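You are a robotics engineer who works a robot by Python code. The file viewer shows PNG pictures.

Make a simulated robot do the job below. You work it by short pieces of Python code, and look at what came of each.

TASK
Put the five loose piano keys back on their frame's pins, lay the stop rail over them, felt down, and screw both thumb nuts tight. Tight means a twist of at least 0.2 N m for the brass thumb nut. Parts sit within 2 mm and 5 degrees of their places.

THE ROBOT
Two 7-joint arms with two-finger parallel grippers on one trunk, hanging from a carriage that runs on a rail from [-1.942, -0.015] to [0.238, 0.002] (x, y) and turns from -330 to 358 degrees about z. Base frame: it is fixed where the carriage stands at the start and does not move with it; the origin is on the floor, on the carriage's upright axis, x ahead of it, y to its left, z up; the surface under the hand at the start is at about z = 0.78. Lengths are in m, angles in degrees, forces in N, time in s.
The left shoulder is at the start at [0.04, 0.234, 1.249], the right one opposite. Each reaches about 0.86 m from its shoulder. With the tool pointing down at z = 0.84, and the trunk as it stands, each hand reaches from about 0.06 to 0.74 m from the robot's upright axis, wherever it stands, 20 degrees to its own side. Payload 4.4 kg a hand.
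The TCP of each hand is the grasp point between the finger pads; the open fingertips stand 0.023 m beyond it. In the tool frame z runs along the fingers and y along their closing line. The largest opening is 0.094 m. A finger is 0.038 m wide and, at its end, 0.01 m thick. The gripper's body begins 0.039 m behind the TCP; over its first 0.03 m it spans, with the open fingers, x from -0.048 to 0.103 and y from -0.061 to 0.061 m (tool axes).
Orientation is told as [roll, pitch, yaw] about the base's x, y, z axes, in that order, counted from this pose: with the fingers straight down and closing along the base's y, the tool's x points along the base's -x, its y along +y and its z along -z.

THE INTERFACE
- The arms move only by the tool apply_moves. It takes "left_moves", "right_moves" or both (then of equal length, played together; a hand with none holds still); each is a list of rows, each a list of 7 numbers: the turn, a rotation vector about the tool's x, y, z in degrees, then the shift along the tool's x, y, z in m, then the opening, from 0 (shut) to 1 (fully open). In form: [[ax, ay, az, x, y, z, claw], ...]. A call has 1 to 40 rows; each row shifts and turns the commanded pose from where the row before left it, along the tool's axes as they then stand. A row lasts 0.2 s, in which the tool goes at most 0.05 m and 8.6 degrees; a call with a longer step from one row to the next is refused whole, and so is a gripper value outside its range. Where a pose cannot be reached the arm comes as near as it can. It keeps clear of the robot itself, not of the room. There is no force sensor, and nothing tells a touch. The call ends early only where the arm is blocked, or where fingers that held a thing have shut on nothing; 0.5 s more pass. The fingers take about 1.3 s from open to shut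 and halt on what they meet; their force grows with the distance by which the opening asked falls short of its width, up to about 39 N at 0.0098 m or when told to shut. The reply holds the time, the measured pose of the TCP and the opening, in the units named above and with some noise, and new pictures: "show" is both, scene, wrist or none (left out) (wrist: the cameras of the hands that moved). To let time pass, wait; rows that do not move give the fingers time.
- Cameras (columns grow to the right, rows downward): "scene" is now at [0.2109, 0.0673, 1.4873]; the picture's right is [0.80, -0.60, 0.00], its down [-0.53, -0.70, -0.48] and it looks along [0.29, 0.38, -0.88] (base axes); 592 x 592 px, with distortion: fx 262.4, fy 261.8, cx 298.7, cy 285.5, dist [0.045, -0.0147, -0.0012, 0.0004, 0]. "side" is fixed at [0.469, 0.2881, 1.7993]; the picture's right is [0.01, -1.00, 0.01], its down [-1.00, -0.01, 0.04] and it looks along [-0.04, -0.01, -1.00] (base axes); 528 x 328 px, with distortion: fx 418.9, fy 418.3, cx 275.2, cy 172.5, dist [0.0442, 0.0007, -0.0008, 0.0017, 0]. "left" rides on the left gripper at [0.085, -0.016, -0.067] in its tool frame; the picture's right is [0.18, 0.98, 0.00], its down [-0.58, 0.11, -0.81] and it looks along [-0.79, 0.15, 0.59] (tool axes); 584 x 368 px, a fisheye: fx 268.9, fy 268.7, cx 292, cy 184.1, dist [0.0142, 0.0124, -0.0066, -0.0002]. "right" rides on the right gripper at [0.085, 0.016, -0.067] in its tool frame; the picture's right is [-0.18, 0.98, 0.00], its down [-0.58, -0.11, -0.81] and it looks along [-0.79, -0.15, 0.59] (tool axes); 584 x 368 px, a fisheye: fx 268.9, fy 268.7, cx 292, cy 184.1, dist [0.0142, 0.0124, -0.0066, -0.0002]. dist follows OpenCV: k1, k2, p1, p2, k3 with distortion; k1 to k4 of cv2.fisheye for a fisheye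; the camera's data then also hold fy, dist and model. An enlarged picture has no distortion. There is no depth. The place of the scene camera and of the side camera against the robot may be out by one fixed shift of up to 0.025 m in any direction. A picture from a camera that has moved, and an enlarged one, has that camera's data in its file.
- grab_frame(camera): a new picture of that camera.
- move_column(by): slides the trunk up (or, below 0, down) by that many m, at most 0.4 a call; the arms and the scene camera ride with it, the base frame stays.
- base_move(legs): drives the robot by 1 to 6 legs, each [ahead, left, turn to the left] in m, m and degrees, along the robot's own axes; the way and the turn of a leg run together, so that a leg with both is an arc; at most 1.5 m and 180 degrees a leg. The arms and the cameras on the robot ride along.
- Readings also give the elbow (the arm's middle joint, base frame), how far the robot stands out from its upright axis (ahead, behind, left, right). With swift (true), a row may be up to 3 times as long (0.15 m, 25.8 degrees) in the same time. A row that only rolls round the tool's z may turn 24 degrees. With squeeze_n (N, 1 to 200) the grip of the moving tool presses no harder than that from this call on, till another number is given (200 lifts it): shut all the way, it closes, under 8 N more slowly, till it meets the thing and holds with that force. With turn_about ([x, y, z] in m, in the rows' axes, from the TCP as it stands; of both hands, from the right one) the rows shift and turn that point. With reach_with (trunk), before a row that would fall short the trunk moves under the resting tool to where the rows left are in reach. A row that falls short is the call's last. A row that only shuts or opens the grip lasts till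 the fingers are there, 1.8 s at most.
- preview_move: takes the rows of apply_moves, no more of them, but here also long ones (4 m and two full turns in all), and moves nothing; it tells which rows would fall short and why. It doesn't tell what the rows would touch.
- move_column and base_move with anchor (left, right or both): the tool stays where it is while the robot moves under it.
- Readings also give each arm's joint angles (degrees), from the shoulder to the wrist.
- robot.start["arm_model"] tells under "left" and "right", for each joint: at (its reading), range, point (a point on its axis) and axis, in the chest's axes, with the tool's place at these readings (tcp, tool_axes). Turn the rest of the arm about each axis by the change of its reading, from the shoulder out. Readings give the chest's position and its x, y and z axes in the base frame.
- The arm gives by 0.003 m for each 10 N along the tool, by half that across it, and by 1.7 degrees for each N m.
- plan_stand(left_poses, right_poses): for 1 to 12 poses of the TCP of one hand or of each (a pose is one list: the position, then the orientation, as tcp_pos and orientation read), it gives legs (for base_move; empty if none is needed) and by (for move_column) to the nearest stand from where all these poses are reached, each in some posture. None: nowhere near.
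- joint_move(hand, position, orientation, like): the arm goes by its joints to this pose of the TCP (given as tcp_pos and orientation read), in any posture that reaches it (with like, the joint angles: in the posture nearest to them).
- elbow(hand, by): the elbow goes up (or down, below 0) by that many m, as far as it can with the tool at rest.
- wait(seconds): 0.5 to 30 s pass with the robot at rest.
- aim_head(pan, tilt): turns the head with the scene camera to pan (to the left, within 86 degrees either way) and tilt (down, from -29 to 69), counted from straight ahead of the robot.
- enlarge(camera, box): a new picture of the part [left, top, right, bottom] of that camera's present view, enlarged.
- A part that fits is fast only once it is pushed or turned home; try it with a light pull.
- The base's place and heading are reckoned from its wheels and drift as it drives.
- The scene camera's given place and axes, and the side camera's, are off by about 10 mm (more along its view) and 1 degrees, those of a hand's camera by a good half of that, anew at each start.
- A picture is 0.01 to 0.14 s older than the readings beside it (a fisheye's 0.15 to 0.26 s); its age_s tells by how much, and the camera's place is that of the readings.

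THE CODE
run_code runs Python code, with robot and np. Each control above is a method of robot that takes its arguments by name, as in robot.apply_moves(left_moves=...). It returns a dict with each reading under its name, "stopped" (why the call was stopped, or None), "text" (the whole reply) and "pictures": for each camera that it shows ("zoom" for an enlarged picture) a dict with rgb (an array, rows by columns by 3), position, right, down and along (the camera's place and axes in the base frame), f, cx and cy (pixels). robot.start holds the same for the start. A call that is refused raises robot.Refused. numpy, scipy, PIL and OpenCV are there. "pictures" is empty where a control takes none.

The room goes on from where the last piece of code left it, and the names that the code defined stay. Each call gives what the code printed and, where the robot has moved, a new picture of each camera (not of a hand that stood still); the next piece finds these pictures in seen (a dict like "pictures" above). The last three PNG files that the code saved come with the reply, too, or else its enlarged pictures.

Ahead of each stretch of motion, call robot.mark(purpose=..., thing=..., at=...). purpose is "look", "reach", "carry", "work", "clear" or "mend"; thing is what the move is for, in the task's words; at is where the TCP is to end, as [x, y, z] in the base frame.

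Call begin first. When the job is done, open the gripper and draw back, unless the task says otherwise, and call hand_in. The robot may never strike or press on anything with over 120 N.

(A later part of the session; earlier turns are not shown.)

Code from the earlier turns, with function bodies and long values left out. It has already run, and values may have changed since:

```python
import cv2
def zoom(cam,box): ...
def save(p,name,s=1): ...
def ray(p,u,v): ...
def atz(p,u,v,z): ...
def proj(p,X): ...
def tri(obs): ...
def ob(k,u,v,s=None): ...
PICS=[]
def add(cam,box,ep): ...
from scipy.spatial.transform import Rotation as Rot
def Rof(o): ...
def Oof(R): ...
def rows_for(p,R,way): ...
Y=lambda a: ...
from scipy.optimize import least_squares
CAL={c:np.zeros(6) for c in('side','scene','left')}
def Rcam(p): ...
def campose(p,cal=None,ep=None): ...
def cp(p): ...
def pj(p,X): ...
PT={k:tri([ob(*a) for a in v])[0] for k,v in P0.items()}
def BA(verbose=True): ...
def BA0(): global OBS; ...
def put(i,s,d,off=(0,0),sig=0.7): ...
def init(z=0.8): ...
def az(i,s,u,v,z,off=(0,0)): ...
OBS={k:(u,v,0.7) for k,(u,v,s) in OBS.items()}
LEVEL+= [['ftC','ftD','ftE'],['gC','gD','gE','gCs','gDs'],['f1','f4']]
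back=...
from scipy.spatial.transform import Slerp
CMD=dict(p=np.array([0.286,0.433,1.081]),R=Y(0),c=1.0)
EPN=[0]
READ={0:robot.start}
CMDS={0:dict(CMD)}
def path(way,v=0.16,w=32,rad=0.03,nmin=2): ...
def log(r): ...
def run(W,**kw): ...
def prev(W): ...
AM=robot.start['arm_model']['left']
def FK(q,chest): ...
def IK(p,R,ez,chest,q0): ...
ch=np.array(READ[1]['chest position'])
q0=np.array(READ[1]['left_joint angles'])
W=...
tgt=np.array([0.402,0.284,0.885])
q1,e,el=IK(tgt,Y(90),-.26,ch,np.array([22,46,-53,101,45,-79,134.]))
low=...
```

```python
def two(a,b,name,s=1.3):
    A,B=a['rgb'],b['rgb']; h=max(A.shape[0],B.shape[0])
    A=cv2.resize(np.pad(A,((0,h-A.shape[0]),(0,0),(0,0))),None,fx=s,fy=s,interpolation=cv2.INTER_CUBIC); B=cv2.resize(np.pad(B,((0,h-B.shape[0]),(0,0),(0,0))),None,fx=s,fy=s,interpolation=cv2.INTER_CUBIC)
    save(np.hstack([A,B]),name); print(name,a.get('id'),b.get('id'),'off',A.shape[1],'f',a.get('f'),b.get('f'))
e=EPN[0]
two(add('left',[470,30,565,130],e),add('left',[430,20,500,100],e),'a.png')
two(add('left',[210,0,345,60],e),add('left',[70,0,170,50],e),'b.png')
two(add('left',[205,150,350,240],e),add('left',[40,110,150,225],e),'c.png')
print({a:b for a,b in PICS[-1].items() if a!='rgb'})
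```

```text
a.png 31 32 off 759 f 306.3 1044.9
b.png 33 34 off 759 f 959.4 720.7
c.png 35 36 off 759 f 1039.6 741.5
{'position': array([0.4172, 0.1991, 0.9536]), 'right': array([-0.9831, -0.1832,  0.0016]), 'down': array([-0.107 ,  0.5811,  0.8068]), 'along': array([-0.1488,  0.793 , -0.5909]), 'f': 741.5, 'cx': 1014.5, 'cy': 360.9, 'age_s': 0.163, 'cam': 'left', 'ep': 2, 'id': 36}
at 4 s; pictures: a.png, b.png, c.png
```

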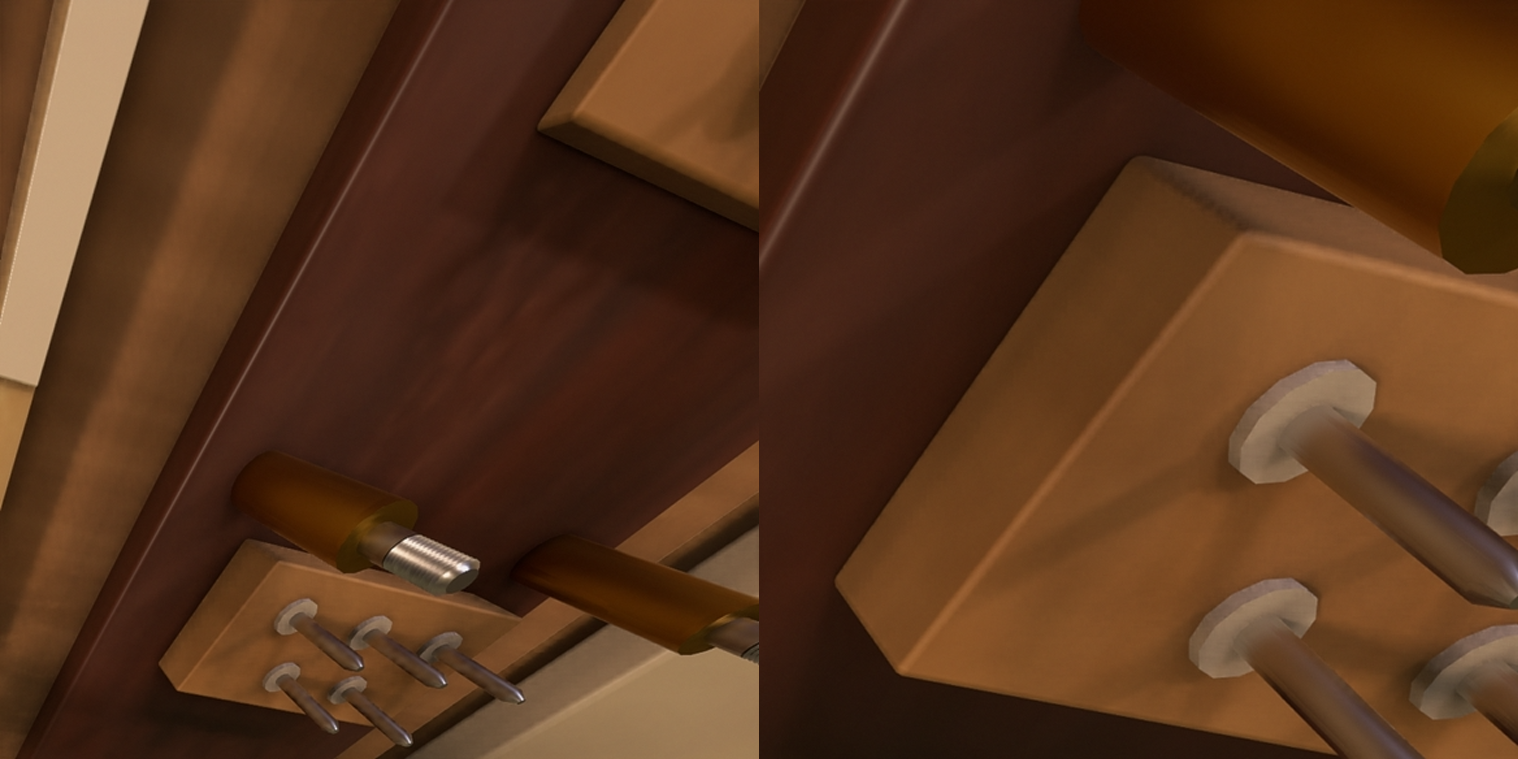

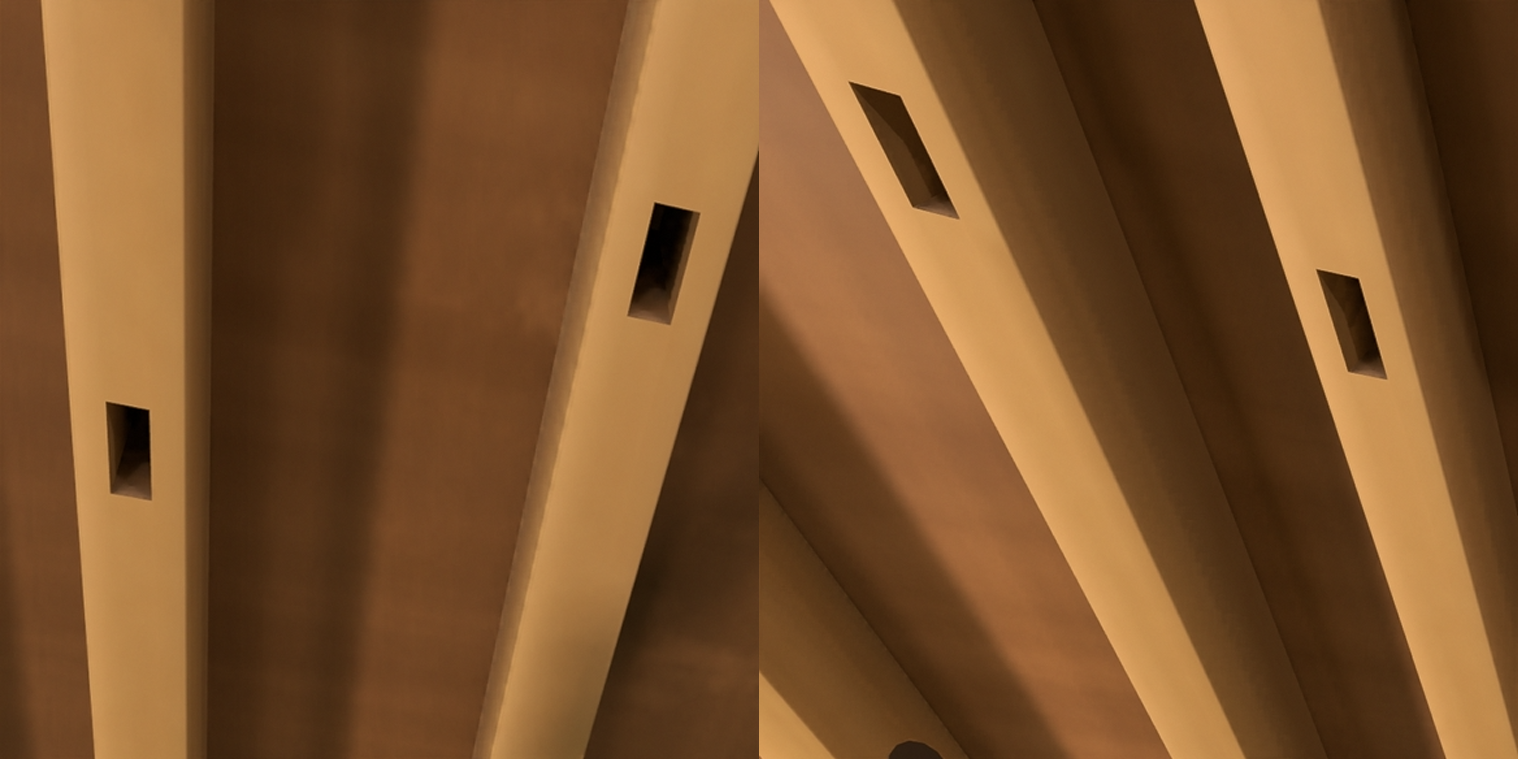

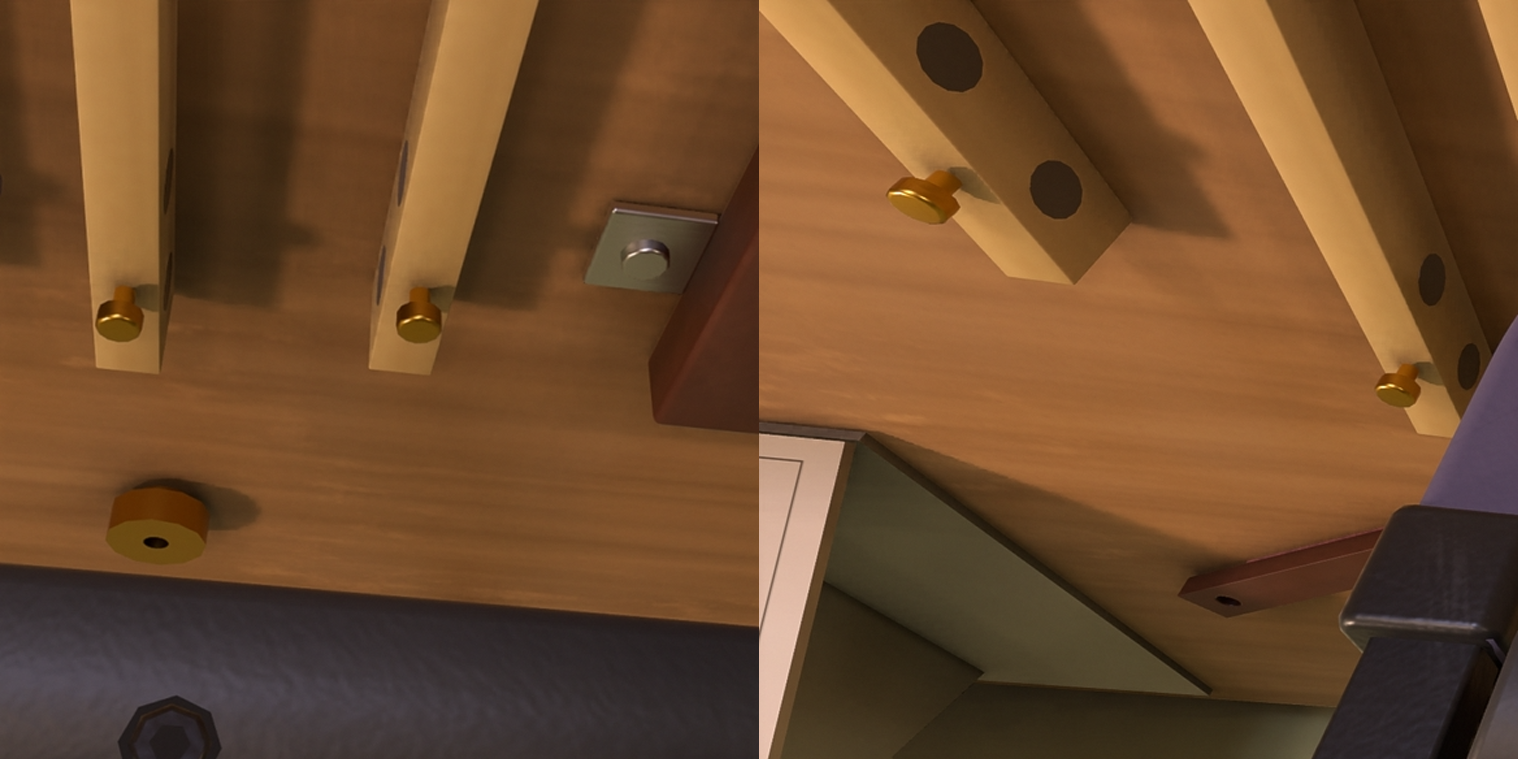

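```python
def dg(*c):
    h=[np.array([*q,1.]) for q in c]; x=np.cross(np.cross(h[0],h[2]),np.cross(h[1],h[3])); return (x[0]/x[2],x[1]/x[2])
O2=(759,0)
put(31,1.3,dict(tE=(360,667),tD=(444,685),tC=(521,700),tDs=(336,731),tCs=(409,744),studP=(465,580),ivD1=(36,387)),sig=1)
put(31,1.3,dict(f1=(573,121)),sig=3)
put(32,1.3,dict(b1=(901,673),b2=(1243,233),wE=(1309,427),wDs=(1257,632)),off=O2,sig=3)
put(33,1.3,dict(slB1=dg((106,402),(149,410),(152,500),(110,493)),slD=dg((655,202),(700,212),(670,325),(628,316))))
put(34,1.3,dict(slC=dg((849,81),(902,96),(959,219),(913,207)),slE=dg((1316,269),(1358,278),(1387,379),(1348,371))),off=O2)
put(35,1.3,dict(nut1=(156,542),kB1p=(96,368),kB1m=(159,373),kDp=(370,369),kDm=(430,374)))
put(36,1.3,dict(r2=(1228,601),kB2p=(1007,276),kB2m=(1074,284),kCp=(1418,433)),off=O2)
for k,v in back.items(): put(8,1.7,{f'k{k}m':v[0],f'k{k}p':v[1]})
put(26,1,dict(kDm=(427,104),kDp=(421,153),kB1m=(440,301),kB1p=(436,339),kEm=(403,437),kEp=(399,470)))
put(28,1,dict(kCm=(571,235),kCp=(565,270),kB2m=(391,394),kB2p=(387,425)))
put(27,1,dict(slB1=(514,77.5),slE=(476,185.5)))
put(7,1.7,dict(slB2=(578,13),slC=(332,84),slE=(199,149))); put(2,2,dict(slB2=(1038,157)))
LEVEL[4]+=[f'k{k}{s}' for k in back for s in 'mp']
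SIG_EP=(np.radians(0.1),0.0004)
init(); res=BA0()
for k in sorted(PT): print(k,PT[k])
def zbelow(i,s,u,v,X,off=(0,0)):
    o,d=ray(cp(PICS[i]),(u-off[0]+.5)/s-.5,(v-off[1]+.5)/s-.5); t=((X[:2]-o[:2])@d[:2])/(d[:2]@d[:2]); return o+t*d
print('bottom',zbelow(36,1.3,1132,222,PT['kB2m'],O2))
for i in(5,36):
    p=PICS[i]; r=READ[p['ep']]; R=Rof(r['left_orientation']); print(R.T@(p['position']-r['left_tcp_pos']),(R.T@Rcam(p)).T.round(4))
```

```text
side [-0.15 -0.04 -0.38] [ 3.1  3.9 12.9] sd [0.71 0.68 0.48] [11.8 12.2  8.6]
scene [-0.45 -0.77 -0.73] [-3.8  1.8  4.3] sd [0.55 0.59 0.47] [7.9 7.6 6.2]
left [ 0.22 -0.33  0.06] [-1.4 -3.1 -5.5] sd [0.27 0.3  0.29] [1.9 3.4 2.8]
n 161 median px 0.59 worst [(('kB2m', 36), np.float64(2.4)), (('r2', 36), np.float64(2.4)), (('kB2m', 28), np.float64(2.4)), (('kB2p', 8), np.float64(1.9)), (('nut1', 35), np.float64(1.6)), (('r2', 2), np.float64(1.5)), (('b2', 0), np.float64(1.5)), (('ivD1', 8), np.float64(1.5))]
side [-0.24 -0.22 -0.48] [ 7.4  1.8 10.3] sd [0.22 0.18 0.33] [3.1 3.8 4.6]
scene [-0.46 -0.92 -0.72] [-0.7  1.8  0. ] sd [0.14 0.21 0.31] [2.7 2.3 3.9]
left [ 0.05 -0.48 -0.1 ] [-0.8 -4.5 -6.9] sd [0.09 0.27 0.21] [1.4 3.2 2.4]
('left', 0) [ 0.07 -0.04  0.04] [-0.05  0.03 -0.08] n 49 med px 0.33
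('left', 2) [-0.04 -0.09 -0.06] [ 0.05 -0.03  0.08] n 25 med px 0.59
('scene', 0) [-0.    0.01  0.01] [-0. -0. -0.] n 50 med px 0.32
n 161 median px 0.34 worst [(('kB2m', 28), np.float64(3.3)), (('b2', 0), np.float64(1.7)), (('ivD1', 31), np.float64(2.4)), (('kCm', 8), np.float64(1.6)), (('ivD1', 8), np.float64(1.4)), (('b3', 0), np.float64(1.2)), (('ftC', 21), np.float64(1.2)), (('ftC', 0), np.float64(1.2))]
b1 [0.3056 0.2554 0.8164]
b2 [0.3058 0.2145 0.8164]
b3 [0.2145 0.2139 0.8164]
b4 [0.2143 0.2553 0.8163]
f1 [0.3057 0.1496 0.8044]
f4 [0.2148 0.1492 0.8044]
ftC [0.2369 0.08   0.8251]
ftCs [0.2463 0.133  0.8256]
ftD [0.2604 0.0803 0.8251]
ftDs [0.2744 0.133  0.8249]
ftE [0.2838 0.0802 0.8251]
gC [0.2371 0.08   0.809 ]
gCs [0.2463 0.1331 0.809 ]
gD [0.2606 0.0802 0.809 ]
gDs [0.2743 0.133  0.809 ]
gE [0.2839 0.0802 0.809 ]
ivD1 [0.387  0.1968 0.8011]
ivD2 [0.3991 0.1963 0.8014]
kB1m [0.4402 0.4254 0.8007]
kB1p [0.4527 0.4257 0.8007]
kB2m [0.6077 0.3707 0.8007]
kB2p [0.6202 0.3705 0.8007]
kCm [0.5413 0.4131 0.8007]
kCp [0.5534 0.4126 0.8007]
kDm [0.386  0.4157 0.8007]
kDp [0.3985 0.4157 0.8008]
kEm [0.4889 0.42   0.8007]
kEp [0.5017 0.4201 0.8007]
nut1 [0.4424 0.5195 0.7918]
nut2 [0.3486 0.5824 0.7918]
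r1 [0.5746 0.4937 0.7889]
r2 [0.6675 0.5484 0.7889]
slB1 [0.4469 0.2602 0.8008]
slB2 [0.6117 0.2046 0.8007]
slC [0.5397 0.2298 0.8007]
slD [0.3926 0.2325 0.8007]
slE [0.4961 0.2366 0.8007]
studM [0.2068 0.2015 0.8698]
studP [0.3142 0.2019 0.8698]
tC [0.232  0.2256 0.8487]
tCs [0.2462 0.2437 0.8486]
tD [0.2603 0.2256 0.8487]
tDs [0.2743 0.2437 0.8487]
tE [0.2886 0.2256 0.8486]
wC [0.232  0.2257 0.819 ]
wCs [0.2459 0.2436 0.819 ]
wD [0.2601 0.2256 0.819 ]
wDs [0.2742 0.2436 0.819 ]
wE [0.2881 0.2258 0.819 ]
bottom [0.6075 0.3708 0.7799]
[ 0.0859 -0.0177 -0.0693] [[ 0.1845  0.9828 -0.0002]
 [-0.5804  0.1088 -0.8071]
 [-0.7932  0.149   0.5905]]
[ 0.0846 -0.0147 -0.0694] [[ 0.1849  0.9827  0.0015]
 [-0.5823  0.1108 -0.8054]
 [-0.7917  0.1481  0.5928]]
at 4 s; pictures: none, as the robot has not moved
```

```python
g=[0.3926,0.2805,0.8105]
W=path([([0.3926,0.2805,0.84],Y(90),.34),(g,Y(90),.32)],v=0.06,rad=0.015); print(len(W))
prev(W+[(p,Y(90),.4) for p in([0.393,0.28,0.915],[0.26,0.274,0.915],[0.26,0.274,0.848],[0.26,0.274,0.915],[0.54,0.274,0.9],[0.54,0.274,0.81],[0.54,0.274,0.915],[0.232,0.274,0.915],[0.232,0.274,0.848])])
robot.mark(purpose='reach',thing='piano key D',at=g)
run(W)
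e=EPN[0]
two(add('left',[250,40,400,190],e),add('left',[240,110,400,270],e),'a.png')
p=PICS[-1]; r=READ[e]; R=Rof(r['left_orientation']); print(R.T@(p['position']-r['left_tcp_pos']),(R.T@Rcam(p)).T.round(4))
```

```text
8
every row is in reach
ep 3 t 6.0 stopped None tcp [0.392, 0.2812, 0.8104] [0.3, -0.1, 89.9] gap 0.0308 cmd [0.3926 0.2805 0.8105] [ 0.  0. 90.] 
  q [12.0, 40.6, -39.0, 102.9, 38.9, -86.2, 127.8] elbow [0.1254, 0.4661, 1.0184] chest [-0.0, -0.0001, 1.3045]
{"left joints allow a turn about the tool's z of": [330.0, -100.0]}
a.png 37 38 off 759 f 897.8 901.8
[ 0.0854 -0.015  -0.0689] [[ 0.1858  0.9826  0.0035]
 [-0.5838  0.1133 -0.8039]
 [-0.7903  0.1474  0.5947]]
at 6 s; pictures: scene, left, side, a.png
```

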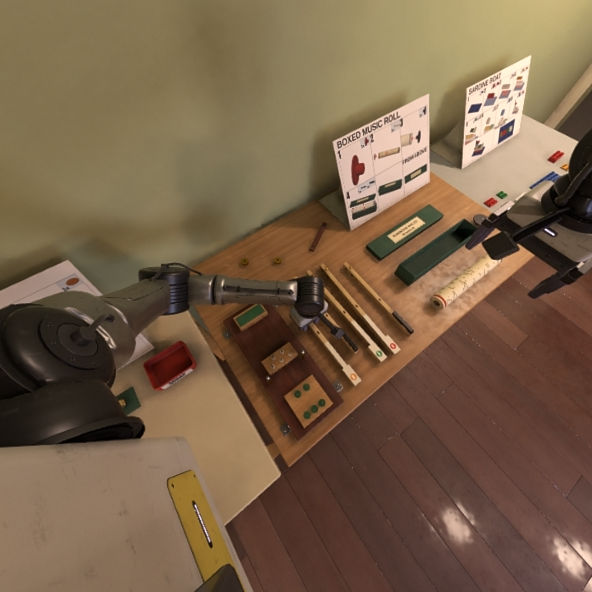

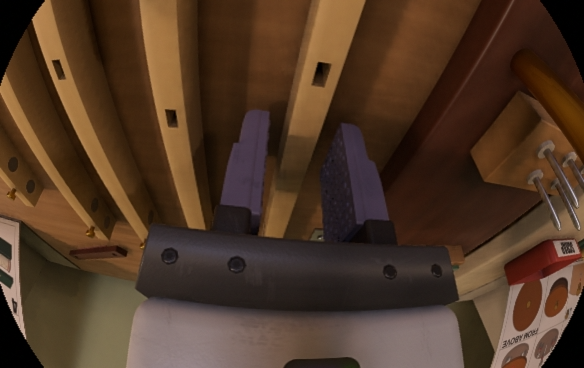

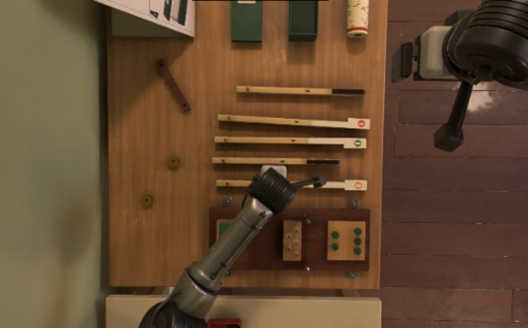

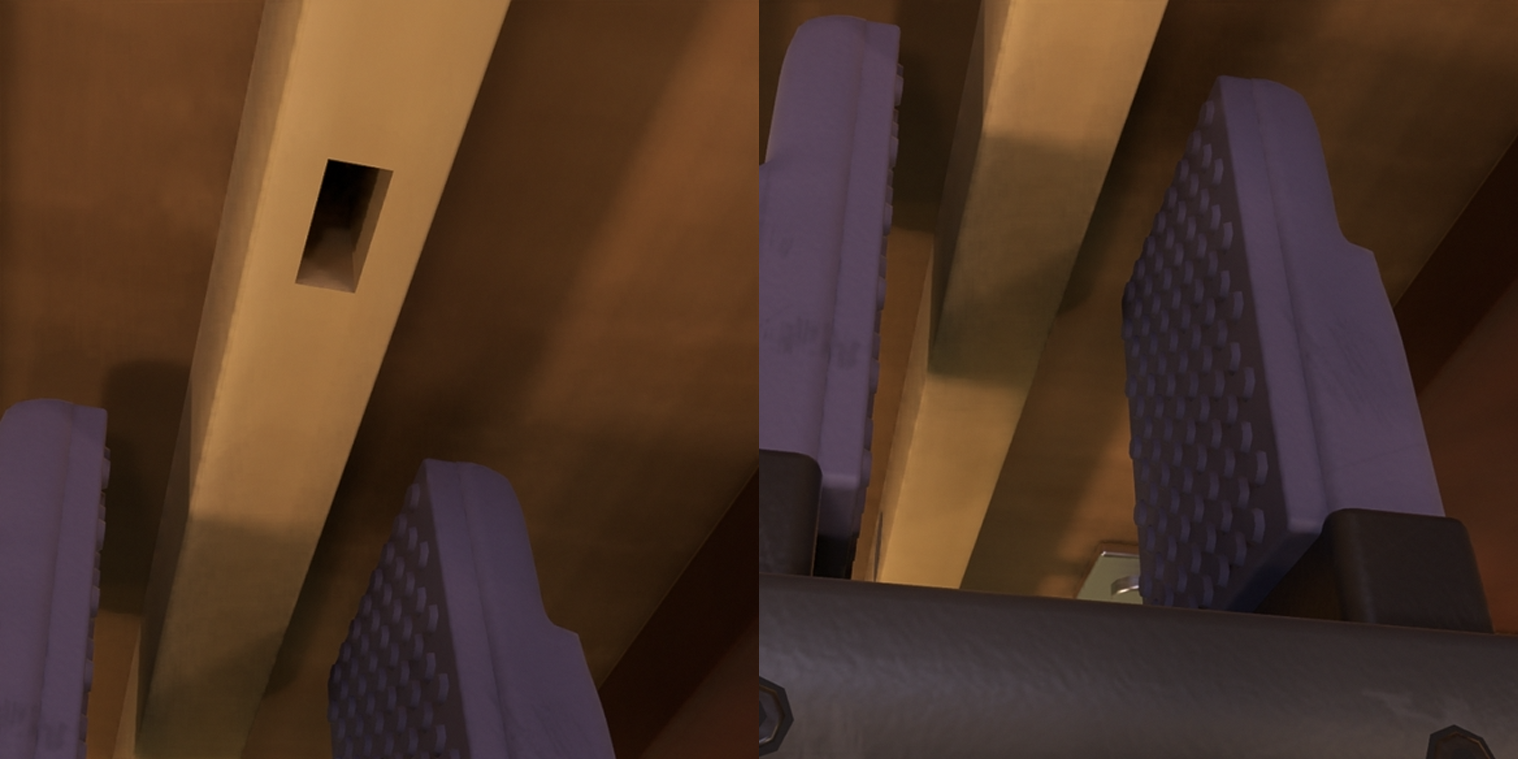

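```python
e=EPN[0]
two(add('left',[130,70,250,170],e),add('left',[30,40,110,110],e),'a.png')
two(add('left',[500,140,584,240],e),add('left',[10,175,130,275],e),'b.png')
two(add('left',[150,230,260,290],e),add('left',[370,240,460,300],e),'c.png')
```

```text
a.png 39 40 off 759 f 1018.1 686.5
b.png 41 42 off 759 f 661.4 536.6
c.png 43 44 off 759 f 1183.6 1252.2
at 6 s; pictures: a.png, b.png, c.png
```

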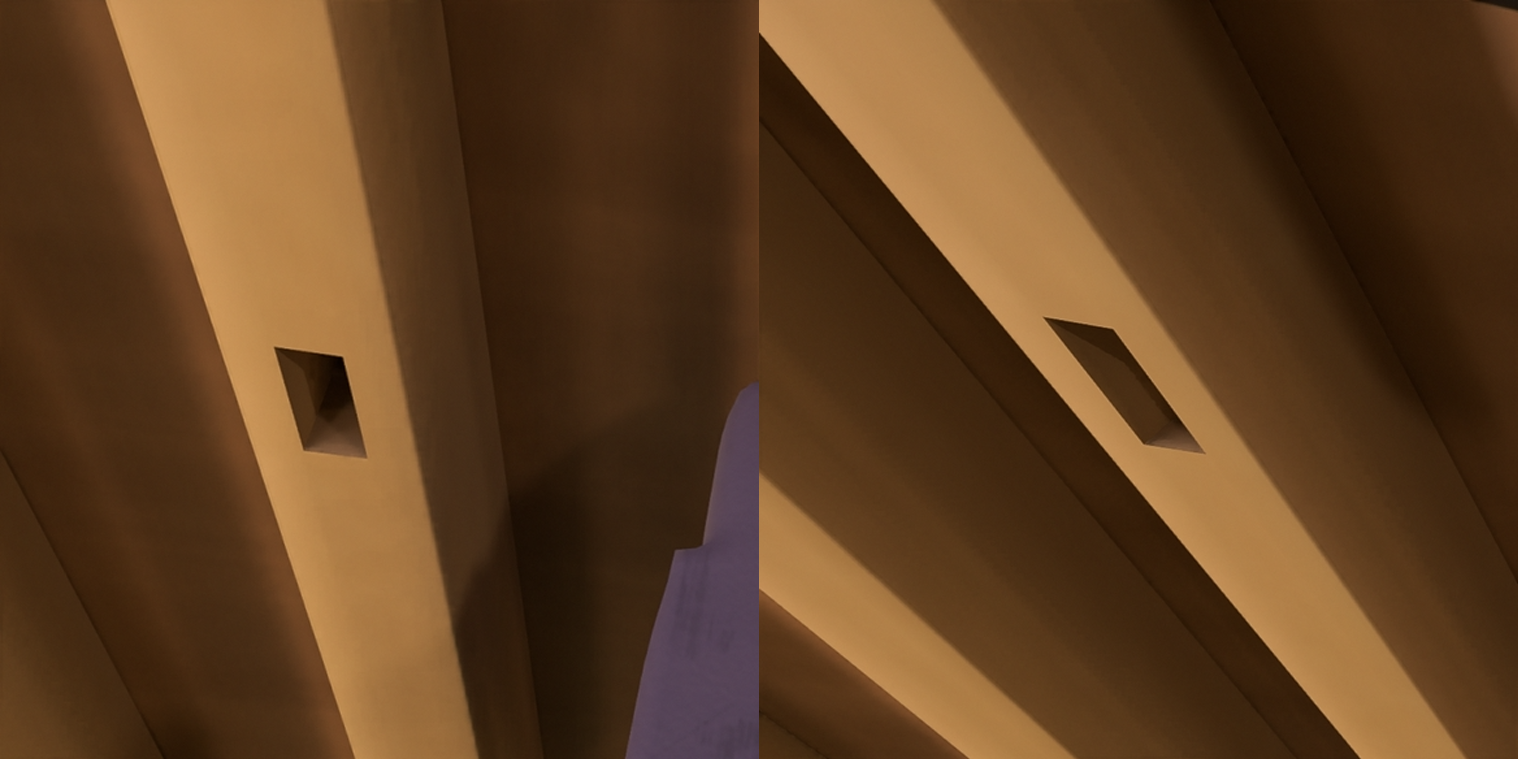

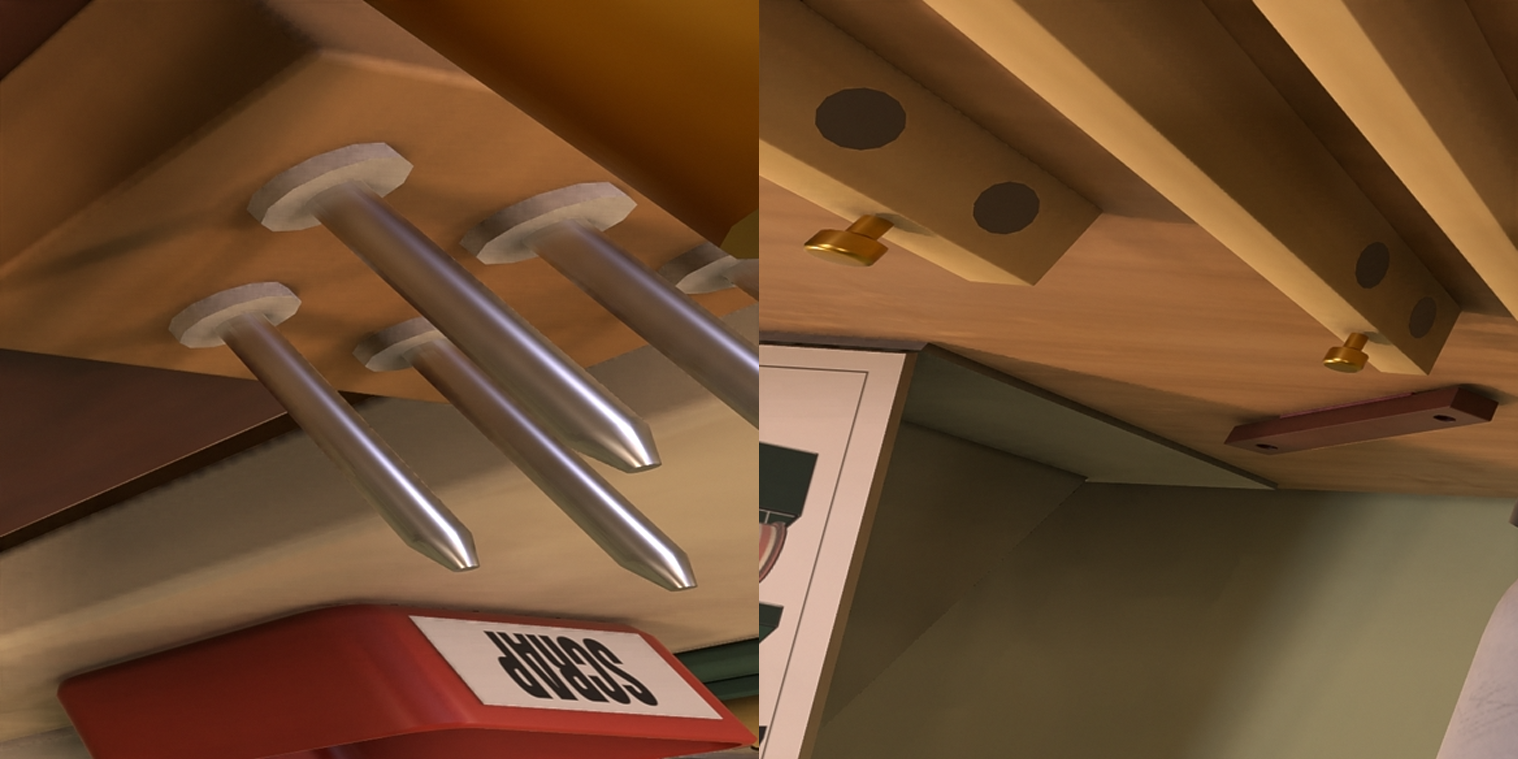

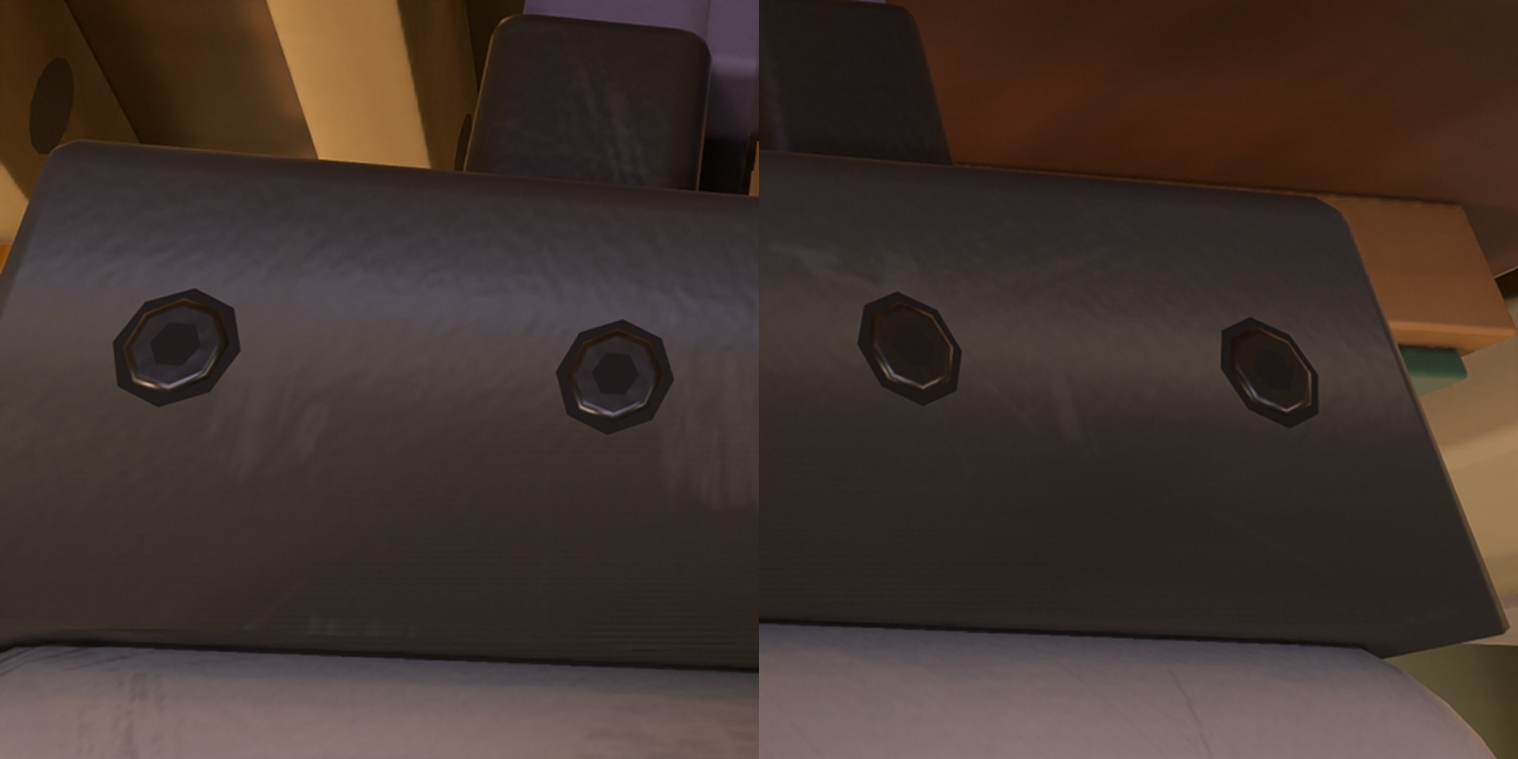

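```python
put(37,1.3,dict(slD=dg((328,159),(393,171),(355,293),(295,284))))
put(39,1.3,dict(slB1=dg((274,347),(343,357),(368,459),(303,450))))
put(40,1.3,dict(slE=dg((1043,317),(1114,329),(1205,454),(1143,444))),off=O2)
put(41,1.3,dict(tE=(644,468),tDs=(467,569),tCs=(683,588)),sig=1)
put(42,1.3,dict(kB2m=(1033,285),kB2p=(972,279),kCm=(1427,374),r1=(1444,418),r2=(1267,446)),off=O2,sig=1)
del OBS[('kB2m',28)]
init(); res=BA()
def cray(i,s,u,v,off=(0,0)):
    p=PICS[i]; d=np.array([((u-off[0]+.5)/s-.5-p['cx'])/p['f'],((v-off[1]+.5)/s-.5-p['cy'])/p['f'],1]); return d/np.linalg.norm(d)
FO=[('tip',-1,.0939,cray(29,1.3,563,127)),('tip',1,.0939,cray(30,1.3,992,103,O2)),('tip',-1,.0305,cray(37,1.3,106,409)),('tip',1,.0305,cray(37,1.3,426,459)),
('step',-1,.0939,cray(29,1.3,356,258)),('step',1,.0939,cray(30,1.3,1160,266,O2)),('step',1,.0305,cray(38,1.3,1371,251,O2)),('step',-1,.0305,cray(39,1.3,675,549)),
('s1',-1,0,cray(43,1.3,176,344)),('s2',-1,0,cray(43,1.3,615,373)),('s2',1,0,cray(44,1.3,912,346,O2)),('s1',1,0,cray(44,1.3,1273,371,O2))]
Rn=np.array([[0.1845,0.9828,0],[-0.581,0.109,-0.8066],[-0.7927,0.1488,0.5911]]).T; U,_,V=np.linalg.svd(Rn); Rn=U@V
nm=['tip','step','s1','s2']
def ff(x):
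    R=Rot.from_rotvec([x[0],0,x[1]]).as_matrix()@Rn@Rot.from_rotvec(CAL['left'][:3]).as_matrix(); out=[]
    for k,sg,gp,d in FO:
        q=x[3+3*nm.index(k):][:3]; X=np.array([q[0],sg*(gp/2+q[1])-x[2],q[2]]); out+=list((X/np.linalg.norm(X)-R@d)*1000)
    return out
s=least_squares(ff,[0,0,-.016,-.07,0,.09,-.07,.013,.07,-.06,.035,.02,-.06,.02,.02],x_scale=1e-3)
print(np.degrees(s.x[:2]),s.x[2],s.x[3:].reshape(-1,3),np.abs(s.fun).max())
for i in(5,36,37):
    p=PICS[i]; r=READ[p['ep']]; R=Rof(r['left_orientation']); o,Rc=campose(p); print('cam in tool',R.T@(o-r['left_tcp_pos']),'nominal-derived tcp',p['position']-Rcam(p)@Rn.T@[.085,-.016,-.067],Oof(Rcam(p)@Rn.T).round(2),r['left_tcp_pos'],FK(r['left_joint angles'],np.array(r['chest position']))[0])
for k in('slD','kDm','kDp','tD','ftD','wD','studP'): print(k,PT[k])
print('bottom',zbelow(42,1.3,1102,211,PT['kB2m'],O2),zbelow(42,1.3,1460,309,PT['kCm'],O2))
```

```text
side [-0.21 -0.24 -0.46] [8.4 2.4 7.9] sd [0.22 0.18 0.33] [3.  3.8 4.3]
scene [-0.47 -0.91 -0.7 ] [-0.7  2.7 -1.9] sd [0.14 0.21 0.31] [2.7 2.3 3.7]
left [ 0.02 -0.47 -0.06] [-0.9 -5.2 -7.6] sd [0.07 0.27 0.2 ] [1.3 3.2 2.4]
('left', 0) [ 0.05 -0.02  0.05] [-0.06  0.03  0.06] n 48 med px 0.34
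('left', 2) [-0.07 -0.11 -0.06] [-0.32 -0.06 -0.44] n 25 med px 0.54
('left', 3) [ 0.05  0.04 -0.01] [0.38 0.03 0.38] n 11 med px 0.42
('scene', 0) [-0.    0.01  0.01] [-0. -0.  0.] n 50 med px 0.32
n 171 median px 0.33 worst [(('ivD1', 31), np.float64(2.5)), (('kCm', 8), np.float64(1.7)), (('b2', 0), np.float64(1.7)), (('ivD1', 8), np.float64(1.4)), (('ftC', 21), np.float64(1.2)), (('studP', 31), np.float64(1.7)), (('b3', 0), np.float64(1.2)), (('ftC', 0), np.float64(1.1))]
[ 0.1296 -0.0941] -0.019356801745026513 [[-0.0752  0.0013  0.0942]
 [-0.0747  0.0136  0.072 ]
 [-0.0668  0.0395  0.0223]
 [-0.0667  0.0217  0.0223]] 0.824519334533147
cam in tool [ 0.0949 -0.0203 -0.0696] nominal-derived tcp [0.2853 0.4317 1.0829] [ 0.02  0.06 -0.1 ] [0.2861, 0.4334, 1.0806] [0.2862 0.4322 1.0816]
cam in tool [ 0.0935 -0.017  -0.0693] nominal-derived tcp [0.4012 0.2841 0.8866] [ 0.09 -0.   89.93] [0.4024, 0.2838, 0.8844] [0.4019 0.2841 0.8847]
cam in tool [ 0.0942 -0.018  -0.0696] nominal-derived tcp [0.3912 0.2806 0.8119] [ 0.05  0.11 89.98] [0.392, 0.2812, 0.8104] [0.3927 0.2806 0.8108]
slD [0.3923 0.2316 0.7994]
kDm [0.3858 0.4155 0.7993]
kDp [0.3983 0.4156 0.7994]
tD [0.2595 0.2247 0.8475]
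ftD [0.2596 0.0789 0.8238]
wD [0.2593 0.2248 0.8178]
studP [0.3136 0.2009 0.8687]
bottom [0.6082 0.3699 0.7781] [0.5419 0.4128 0.7776]
at 6 s; pictures: none, as the robot has not moved
```

```python
CT=np.array([0.094,-0.0194,-0.071]); RT=Rot.from_rotvec([s.x[0],0,s.x[1]]).as_matrix()@Rn@Rot.from_rotvec(CAL['left'][:3]).as_matrix()
def toolpose(p):
    o,Rc=campose(p); R=Rc@RT.T; return o-R@CT,R
t,R=toolpose(PICS[37]); print(t,Oof(R),'slot',R.T@(PT['slD']-t),'back',R.T@((PT['kDm']+PT['kDp'])/2-t))
def grip(c,n=1,**kw): return run([(CMD['p'],CMD['R'],c)]*n,**kw)
grip(0.0)
e=EPN[0]
two(add('left',[250,40,400,190],e),add('left',[290,0,390,60],e),'a.png')
```

```text
[0.3907 0.2808 0.8088] [ 0.2237  0.0582 89.8736] slot [ 0.0492 -0.0018  0.0094] back [-0.1348 -0.0011  0.0092]
ep 4 t 7.0 stopped None tcp [0.3921, 0.2811, 0.8104] [0.2, -0.1, 89.9] gap 0.012 cmd [0.3926 0.2805 0.8105] [ 0.  0. 90.] 
  q [12.0, 40.5, -39.0, 102.9, 38.9, -86.2, 127.8] elbow [0.1254, 0.4661, 1.0184] chest [0.0001, -0.0001, 1.3045]
{"left joints allow a turn about the tool's z of": [330.0, -100.0]}
a.png 45 46 off 759 f 897.8 1265.0
at 7 s; pictures: scene, left, side, a.png
```

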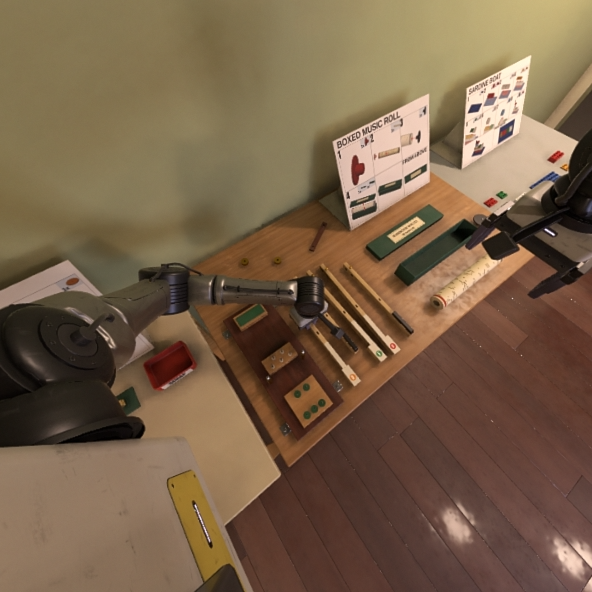

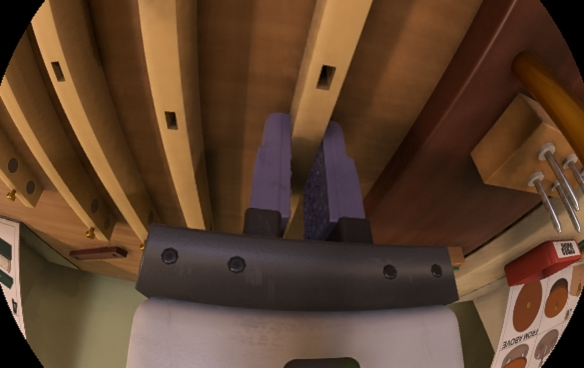

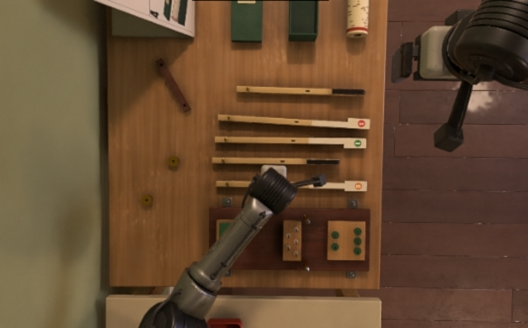

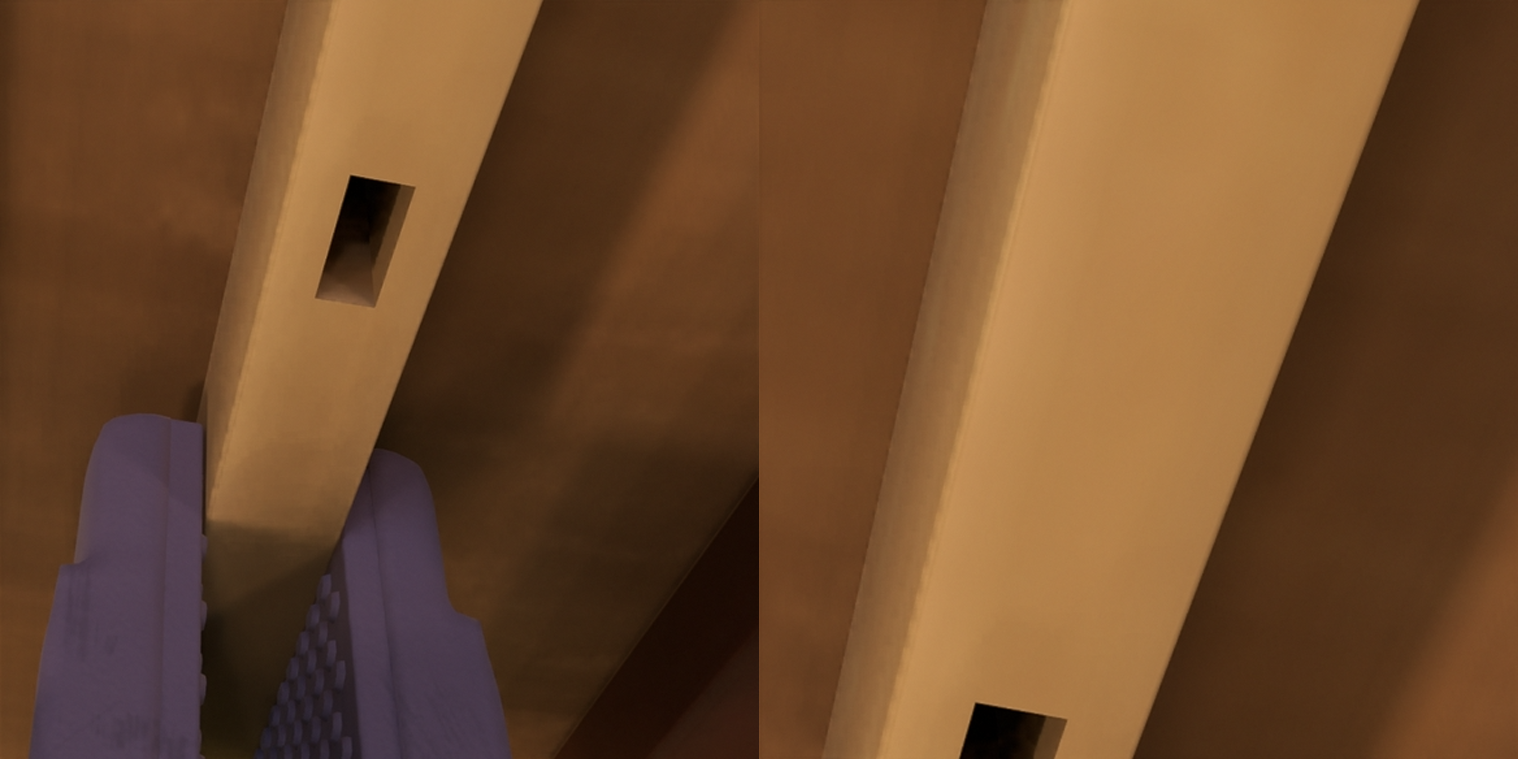

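```python
def intool(i,s,u,v,z,off=(0,0)):
    d=RT@cray(i,s,u,v,off); return CT+d*(z-CT[2])/d[2]
c=[(351,175),(416,187),(375,307),(315,298)]
sT=intool(45,1.3,*dg(*c),0.0094); print(sT,[intool(45,1.3,*q,0.0094) for q in c])
OFF=np.array([0.0019,-0.0003,0.0017])
tg=np.array([PT['tD'][0]+sT[1],PT['tD'][1]+sT[0],0.8845])+OFF; print(tg)
p=CMD['p']
W=path([([p[0],p[1],0.915],Y(90),0),([tg[0],tg[1],0.915],Y(90),0),(tg,Y(90),0)],v=0.11,rad=0.035); print(len(W))
robot.mark(purpose='carry',thing='piano key D',at=[float(tg[0]),float(tg[1]),0.851])
run(W)
e=EPN[0]
two(add('left',[200,0,430,120],e),add('left',[250,40,400,190],e),'a.png')
def around(cam,X,w,h=None):
    g=robot.grab_frame(camera=cam)['pictures'][cam]; g['cam']=cam; g['ep']=EPN[0]
    u,v=proj(cp(g),X)[0]; H,Wd=g['rgb'].shape[:2]; h=h or (w*H/Wd if cam=='side' else w)
    return add(cam,[max(0,u-w/2),max(0,v-h/2),min(Wd,u+w/2),min(H,v+h/2)],EPN[0])
two(around('scene',[0.26,0.14,0.85],99),around('side',[0.26,0.14,0.85],88),'b.png')
```

```text
[0.0484 0.0001 0.0094] [array([ 0.0533, -0.0023,  0.0094]), array([0.0534, 0.0025, 0.0094]), array([0.0436, 0.0025, 0.0094]), array([ 0.0434, -0.0023,  0.0094])]
[0.2615 0.2728 0.8862]
13
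ep 5 t 9.3 stopped stopped in row 10 (left hand): the held thing left the tool; the commanded pose is now the measured one tcp [0.3059, 0.275, 0.9164] [0.1, -0.1, 89.9] gap 0.0003 cmd [0.2615 0.2728 0.8862] [ 0.  0. 90.] 
  q [4.5, 51.3, -34.2, 130.6, 44.0, -97.1, 141.4] elbow [0.0862, 0.5129, 1.0591] chest [0.0003, -0.0001, 1.3043]
{"left joints allow a turn about the tool's z of": [330.0, -50.0], 'stopped in row 10 (left hand)': 'the held thing left the tool; the commanded pose is now the measured one'}
a.png 47 48 off 759 f 532.2 897.8
b.png 49 50 off 770 f 1573.6 2515.2
at 9 s; pictures: scene, left, side, a.png, b.png
```

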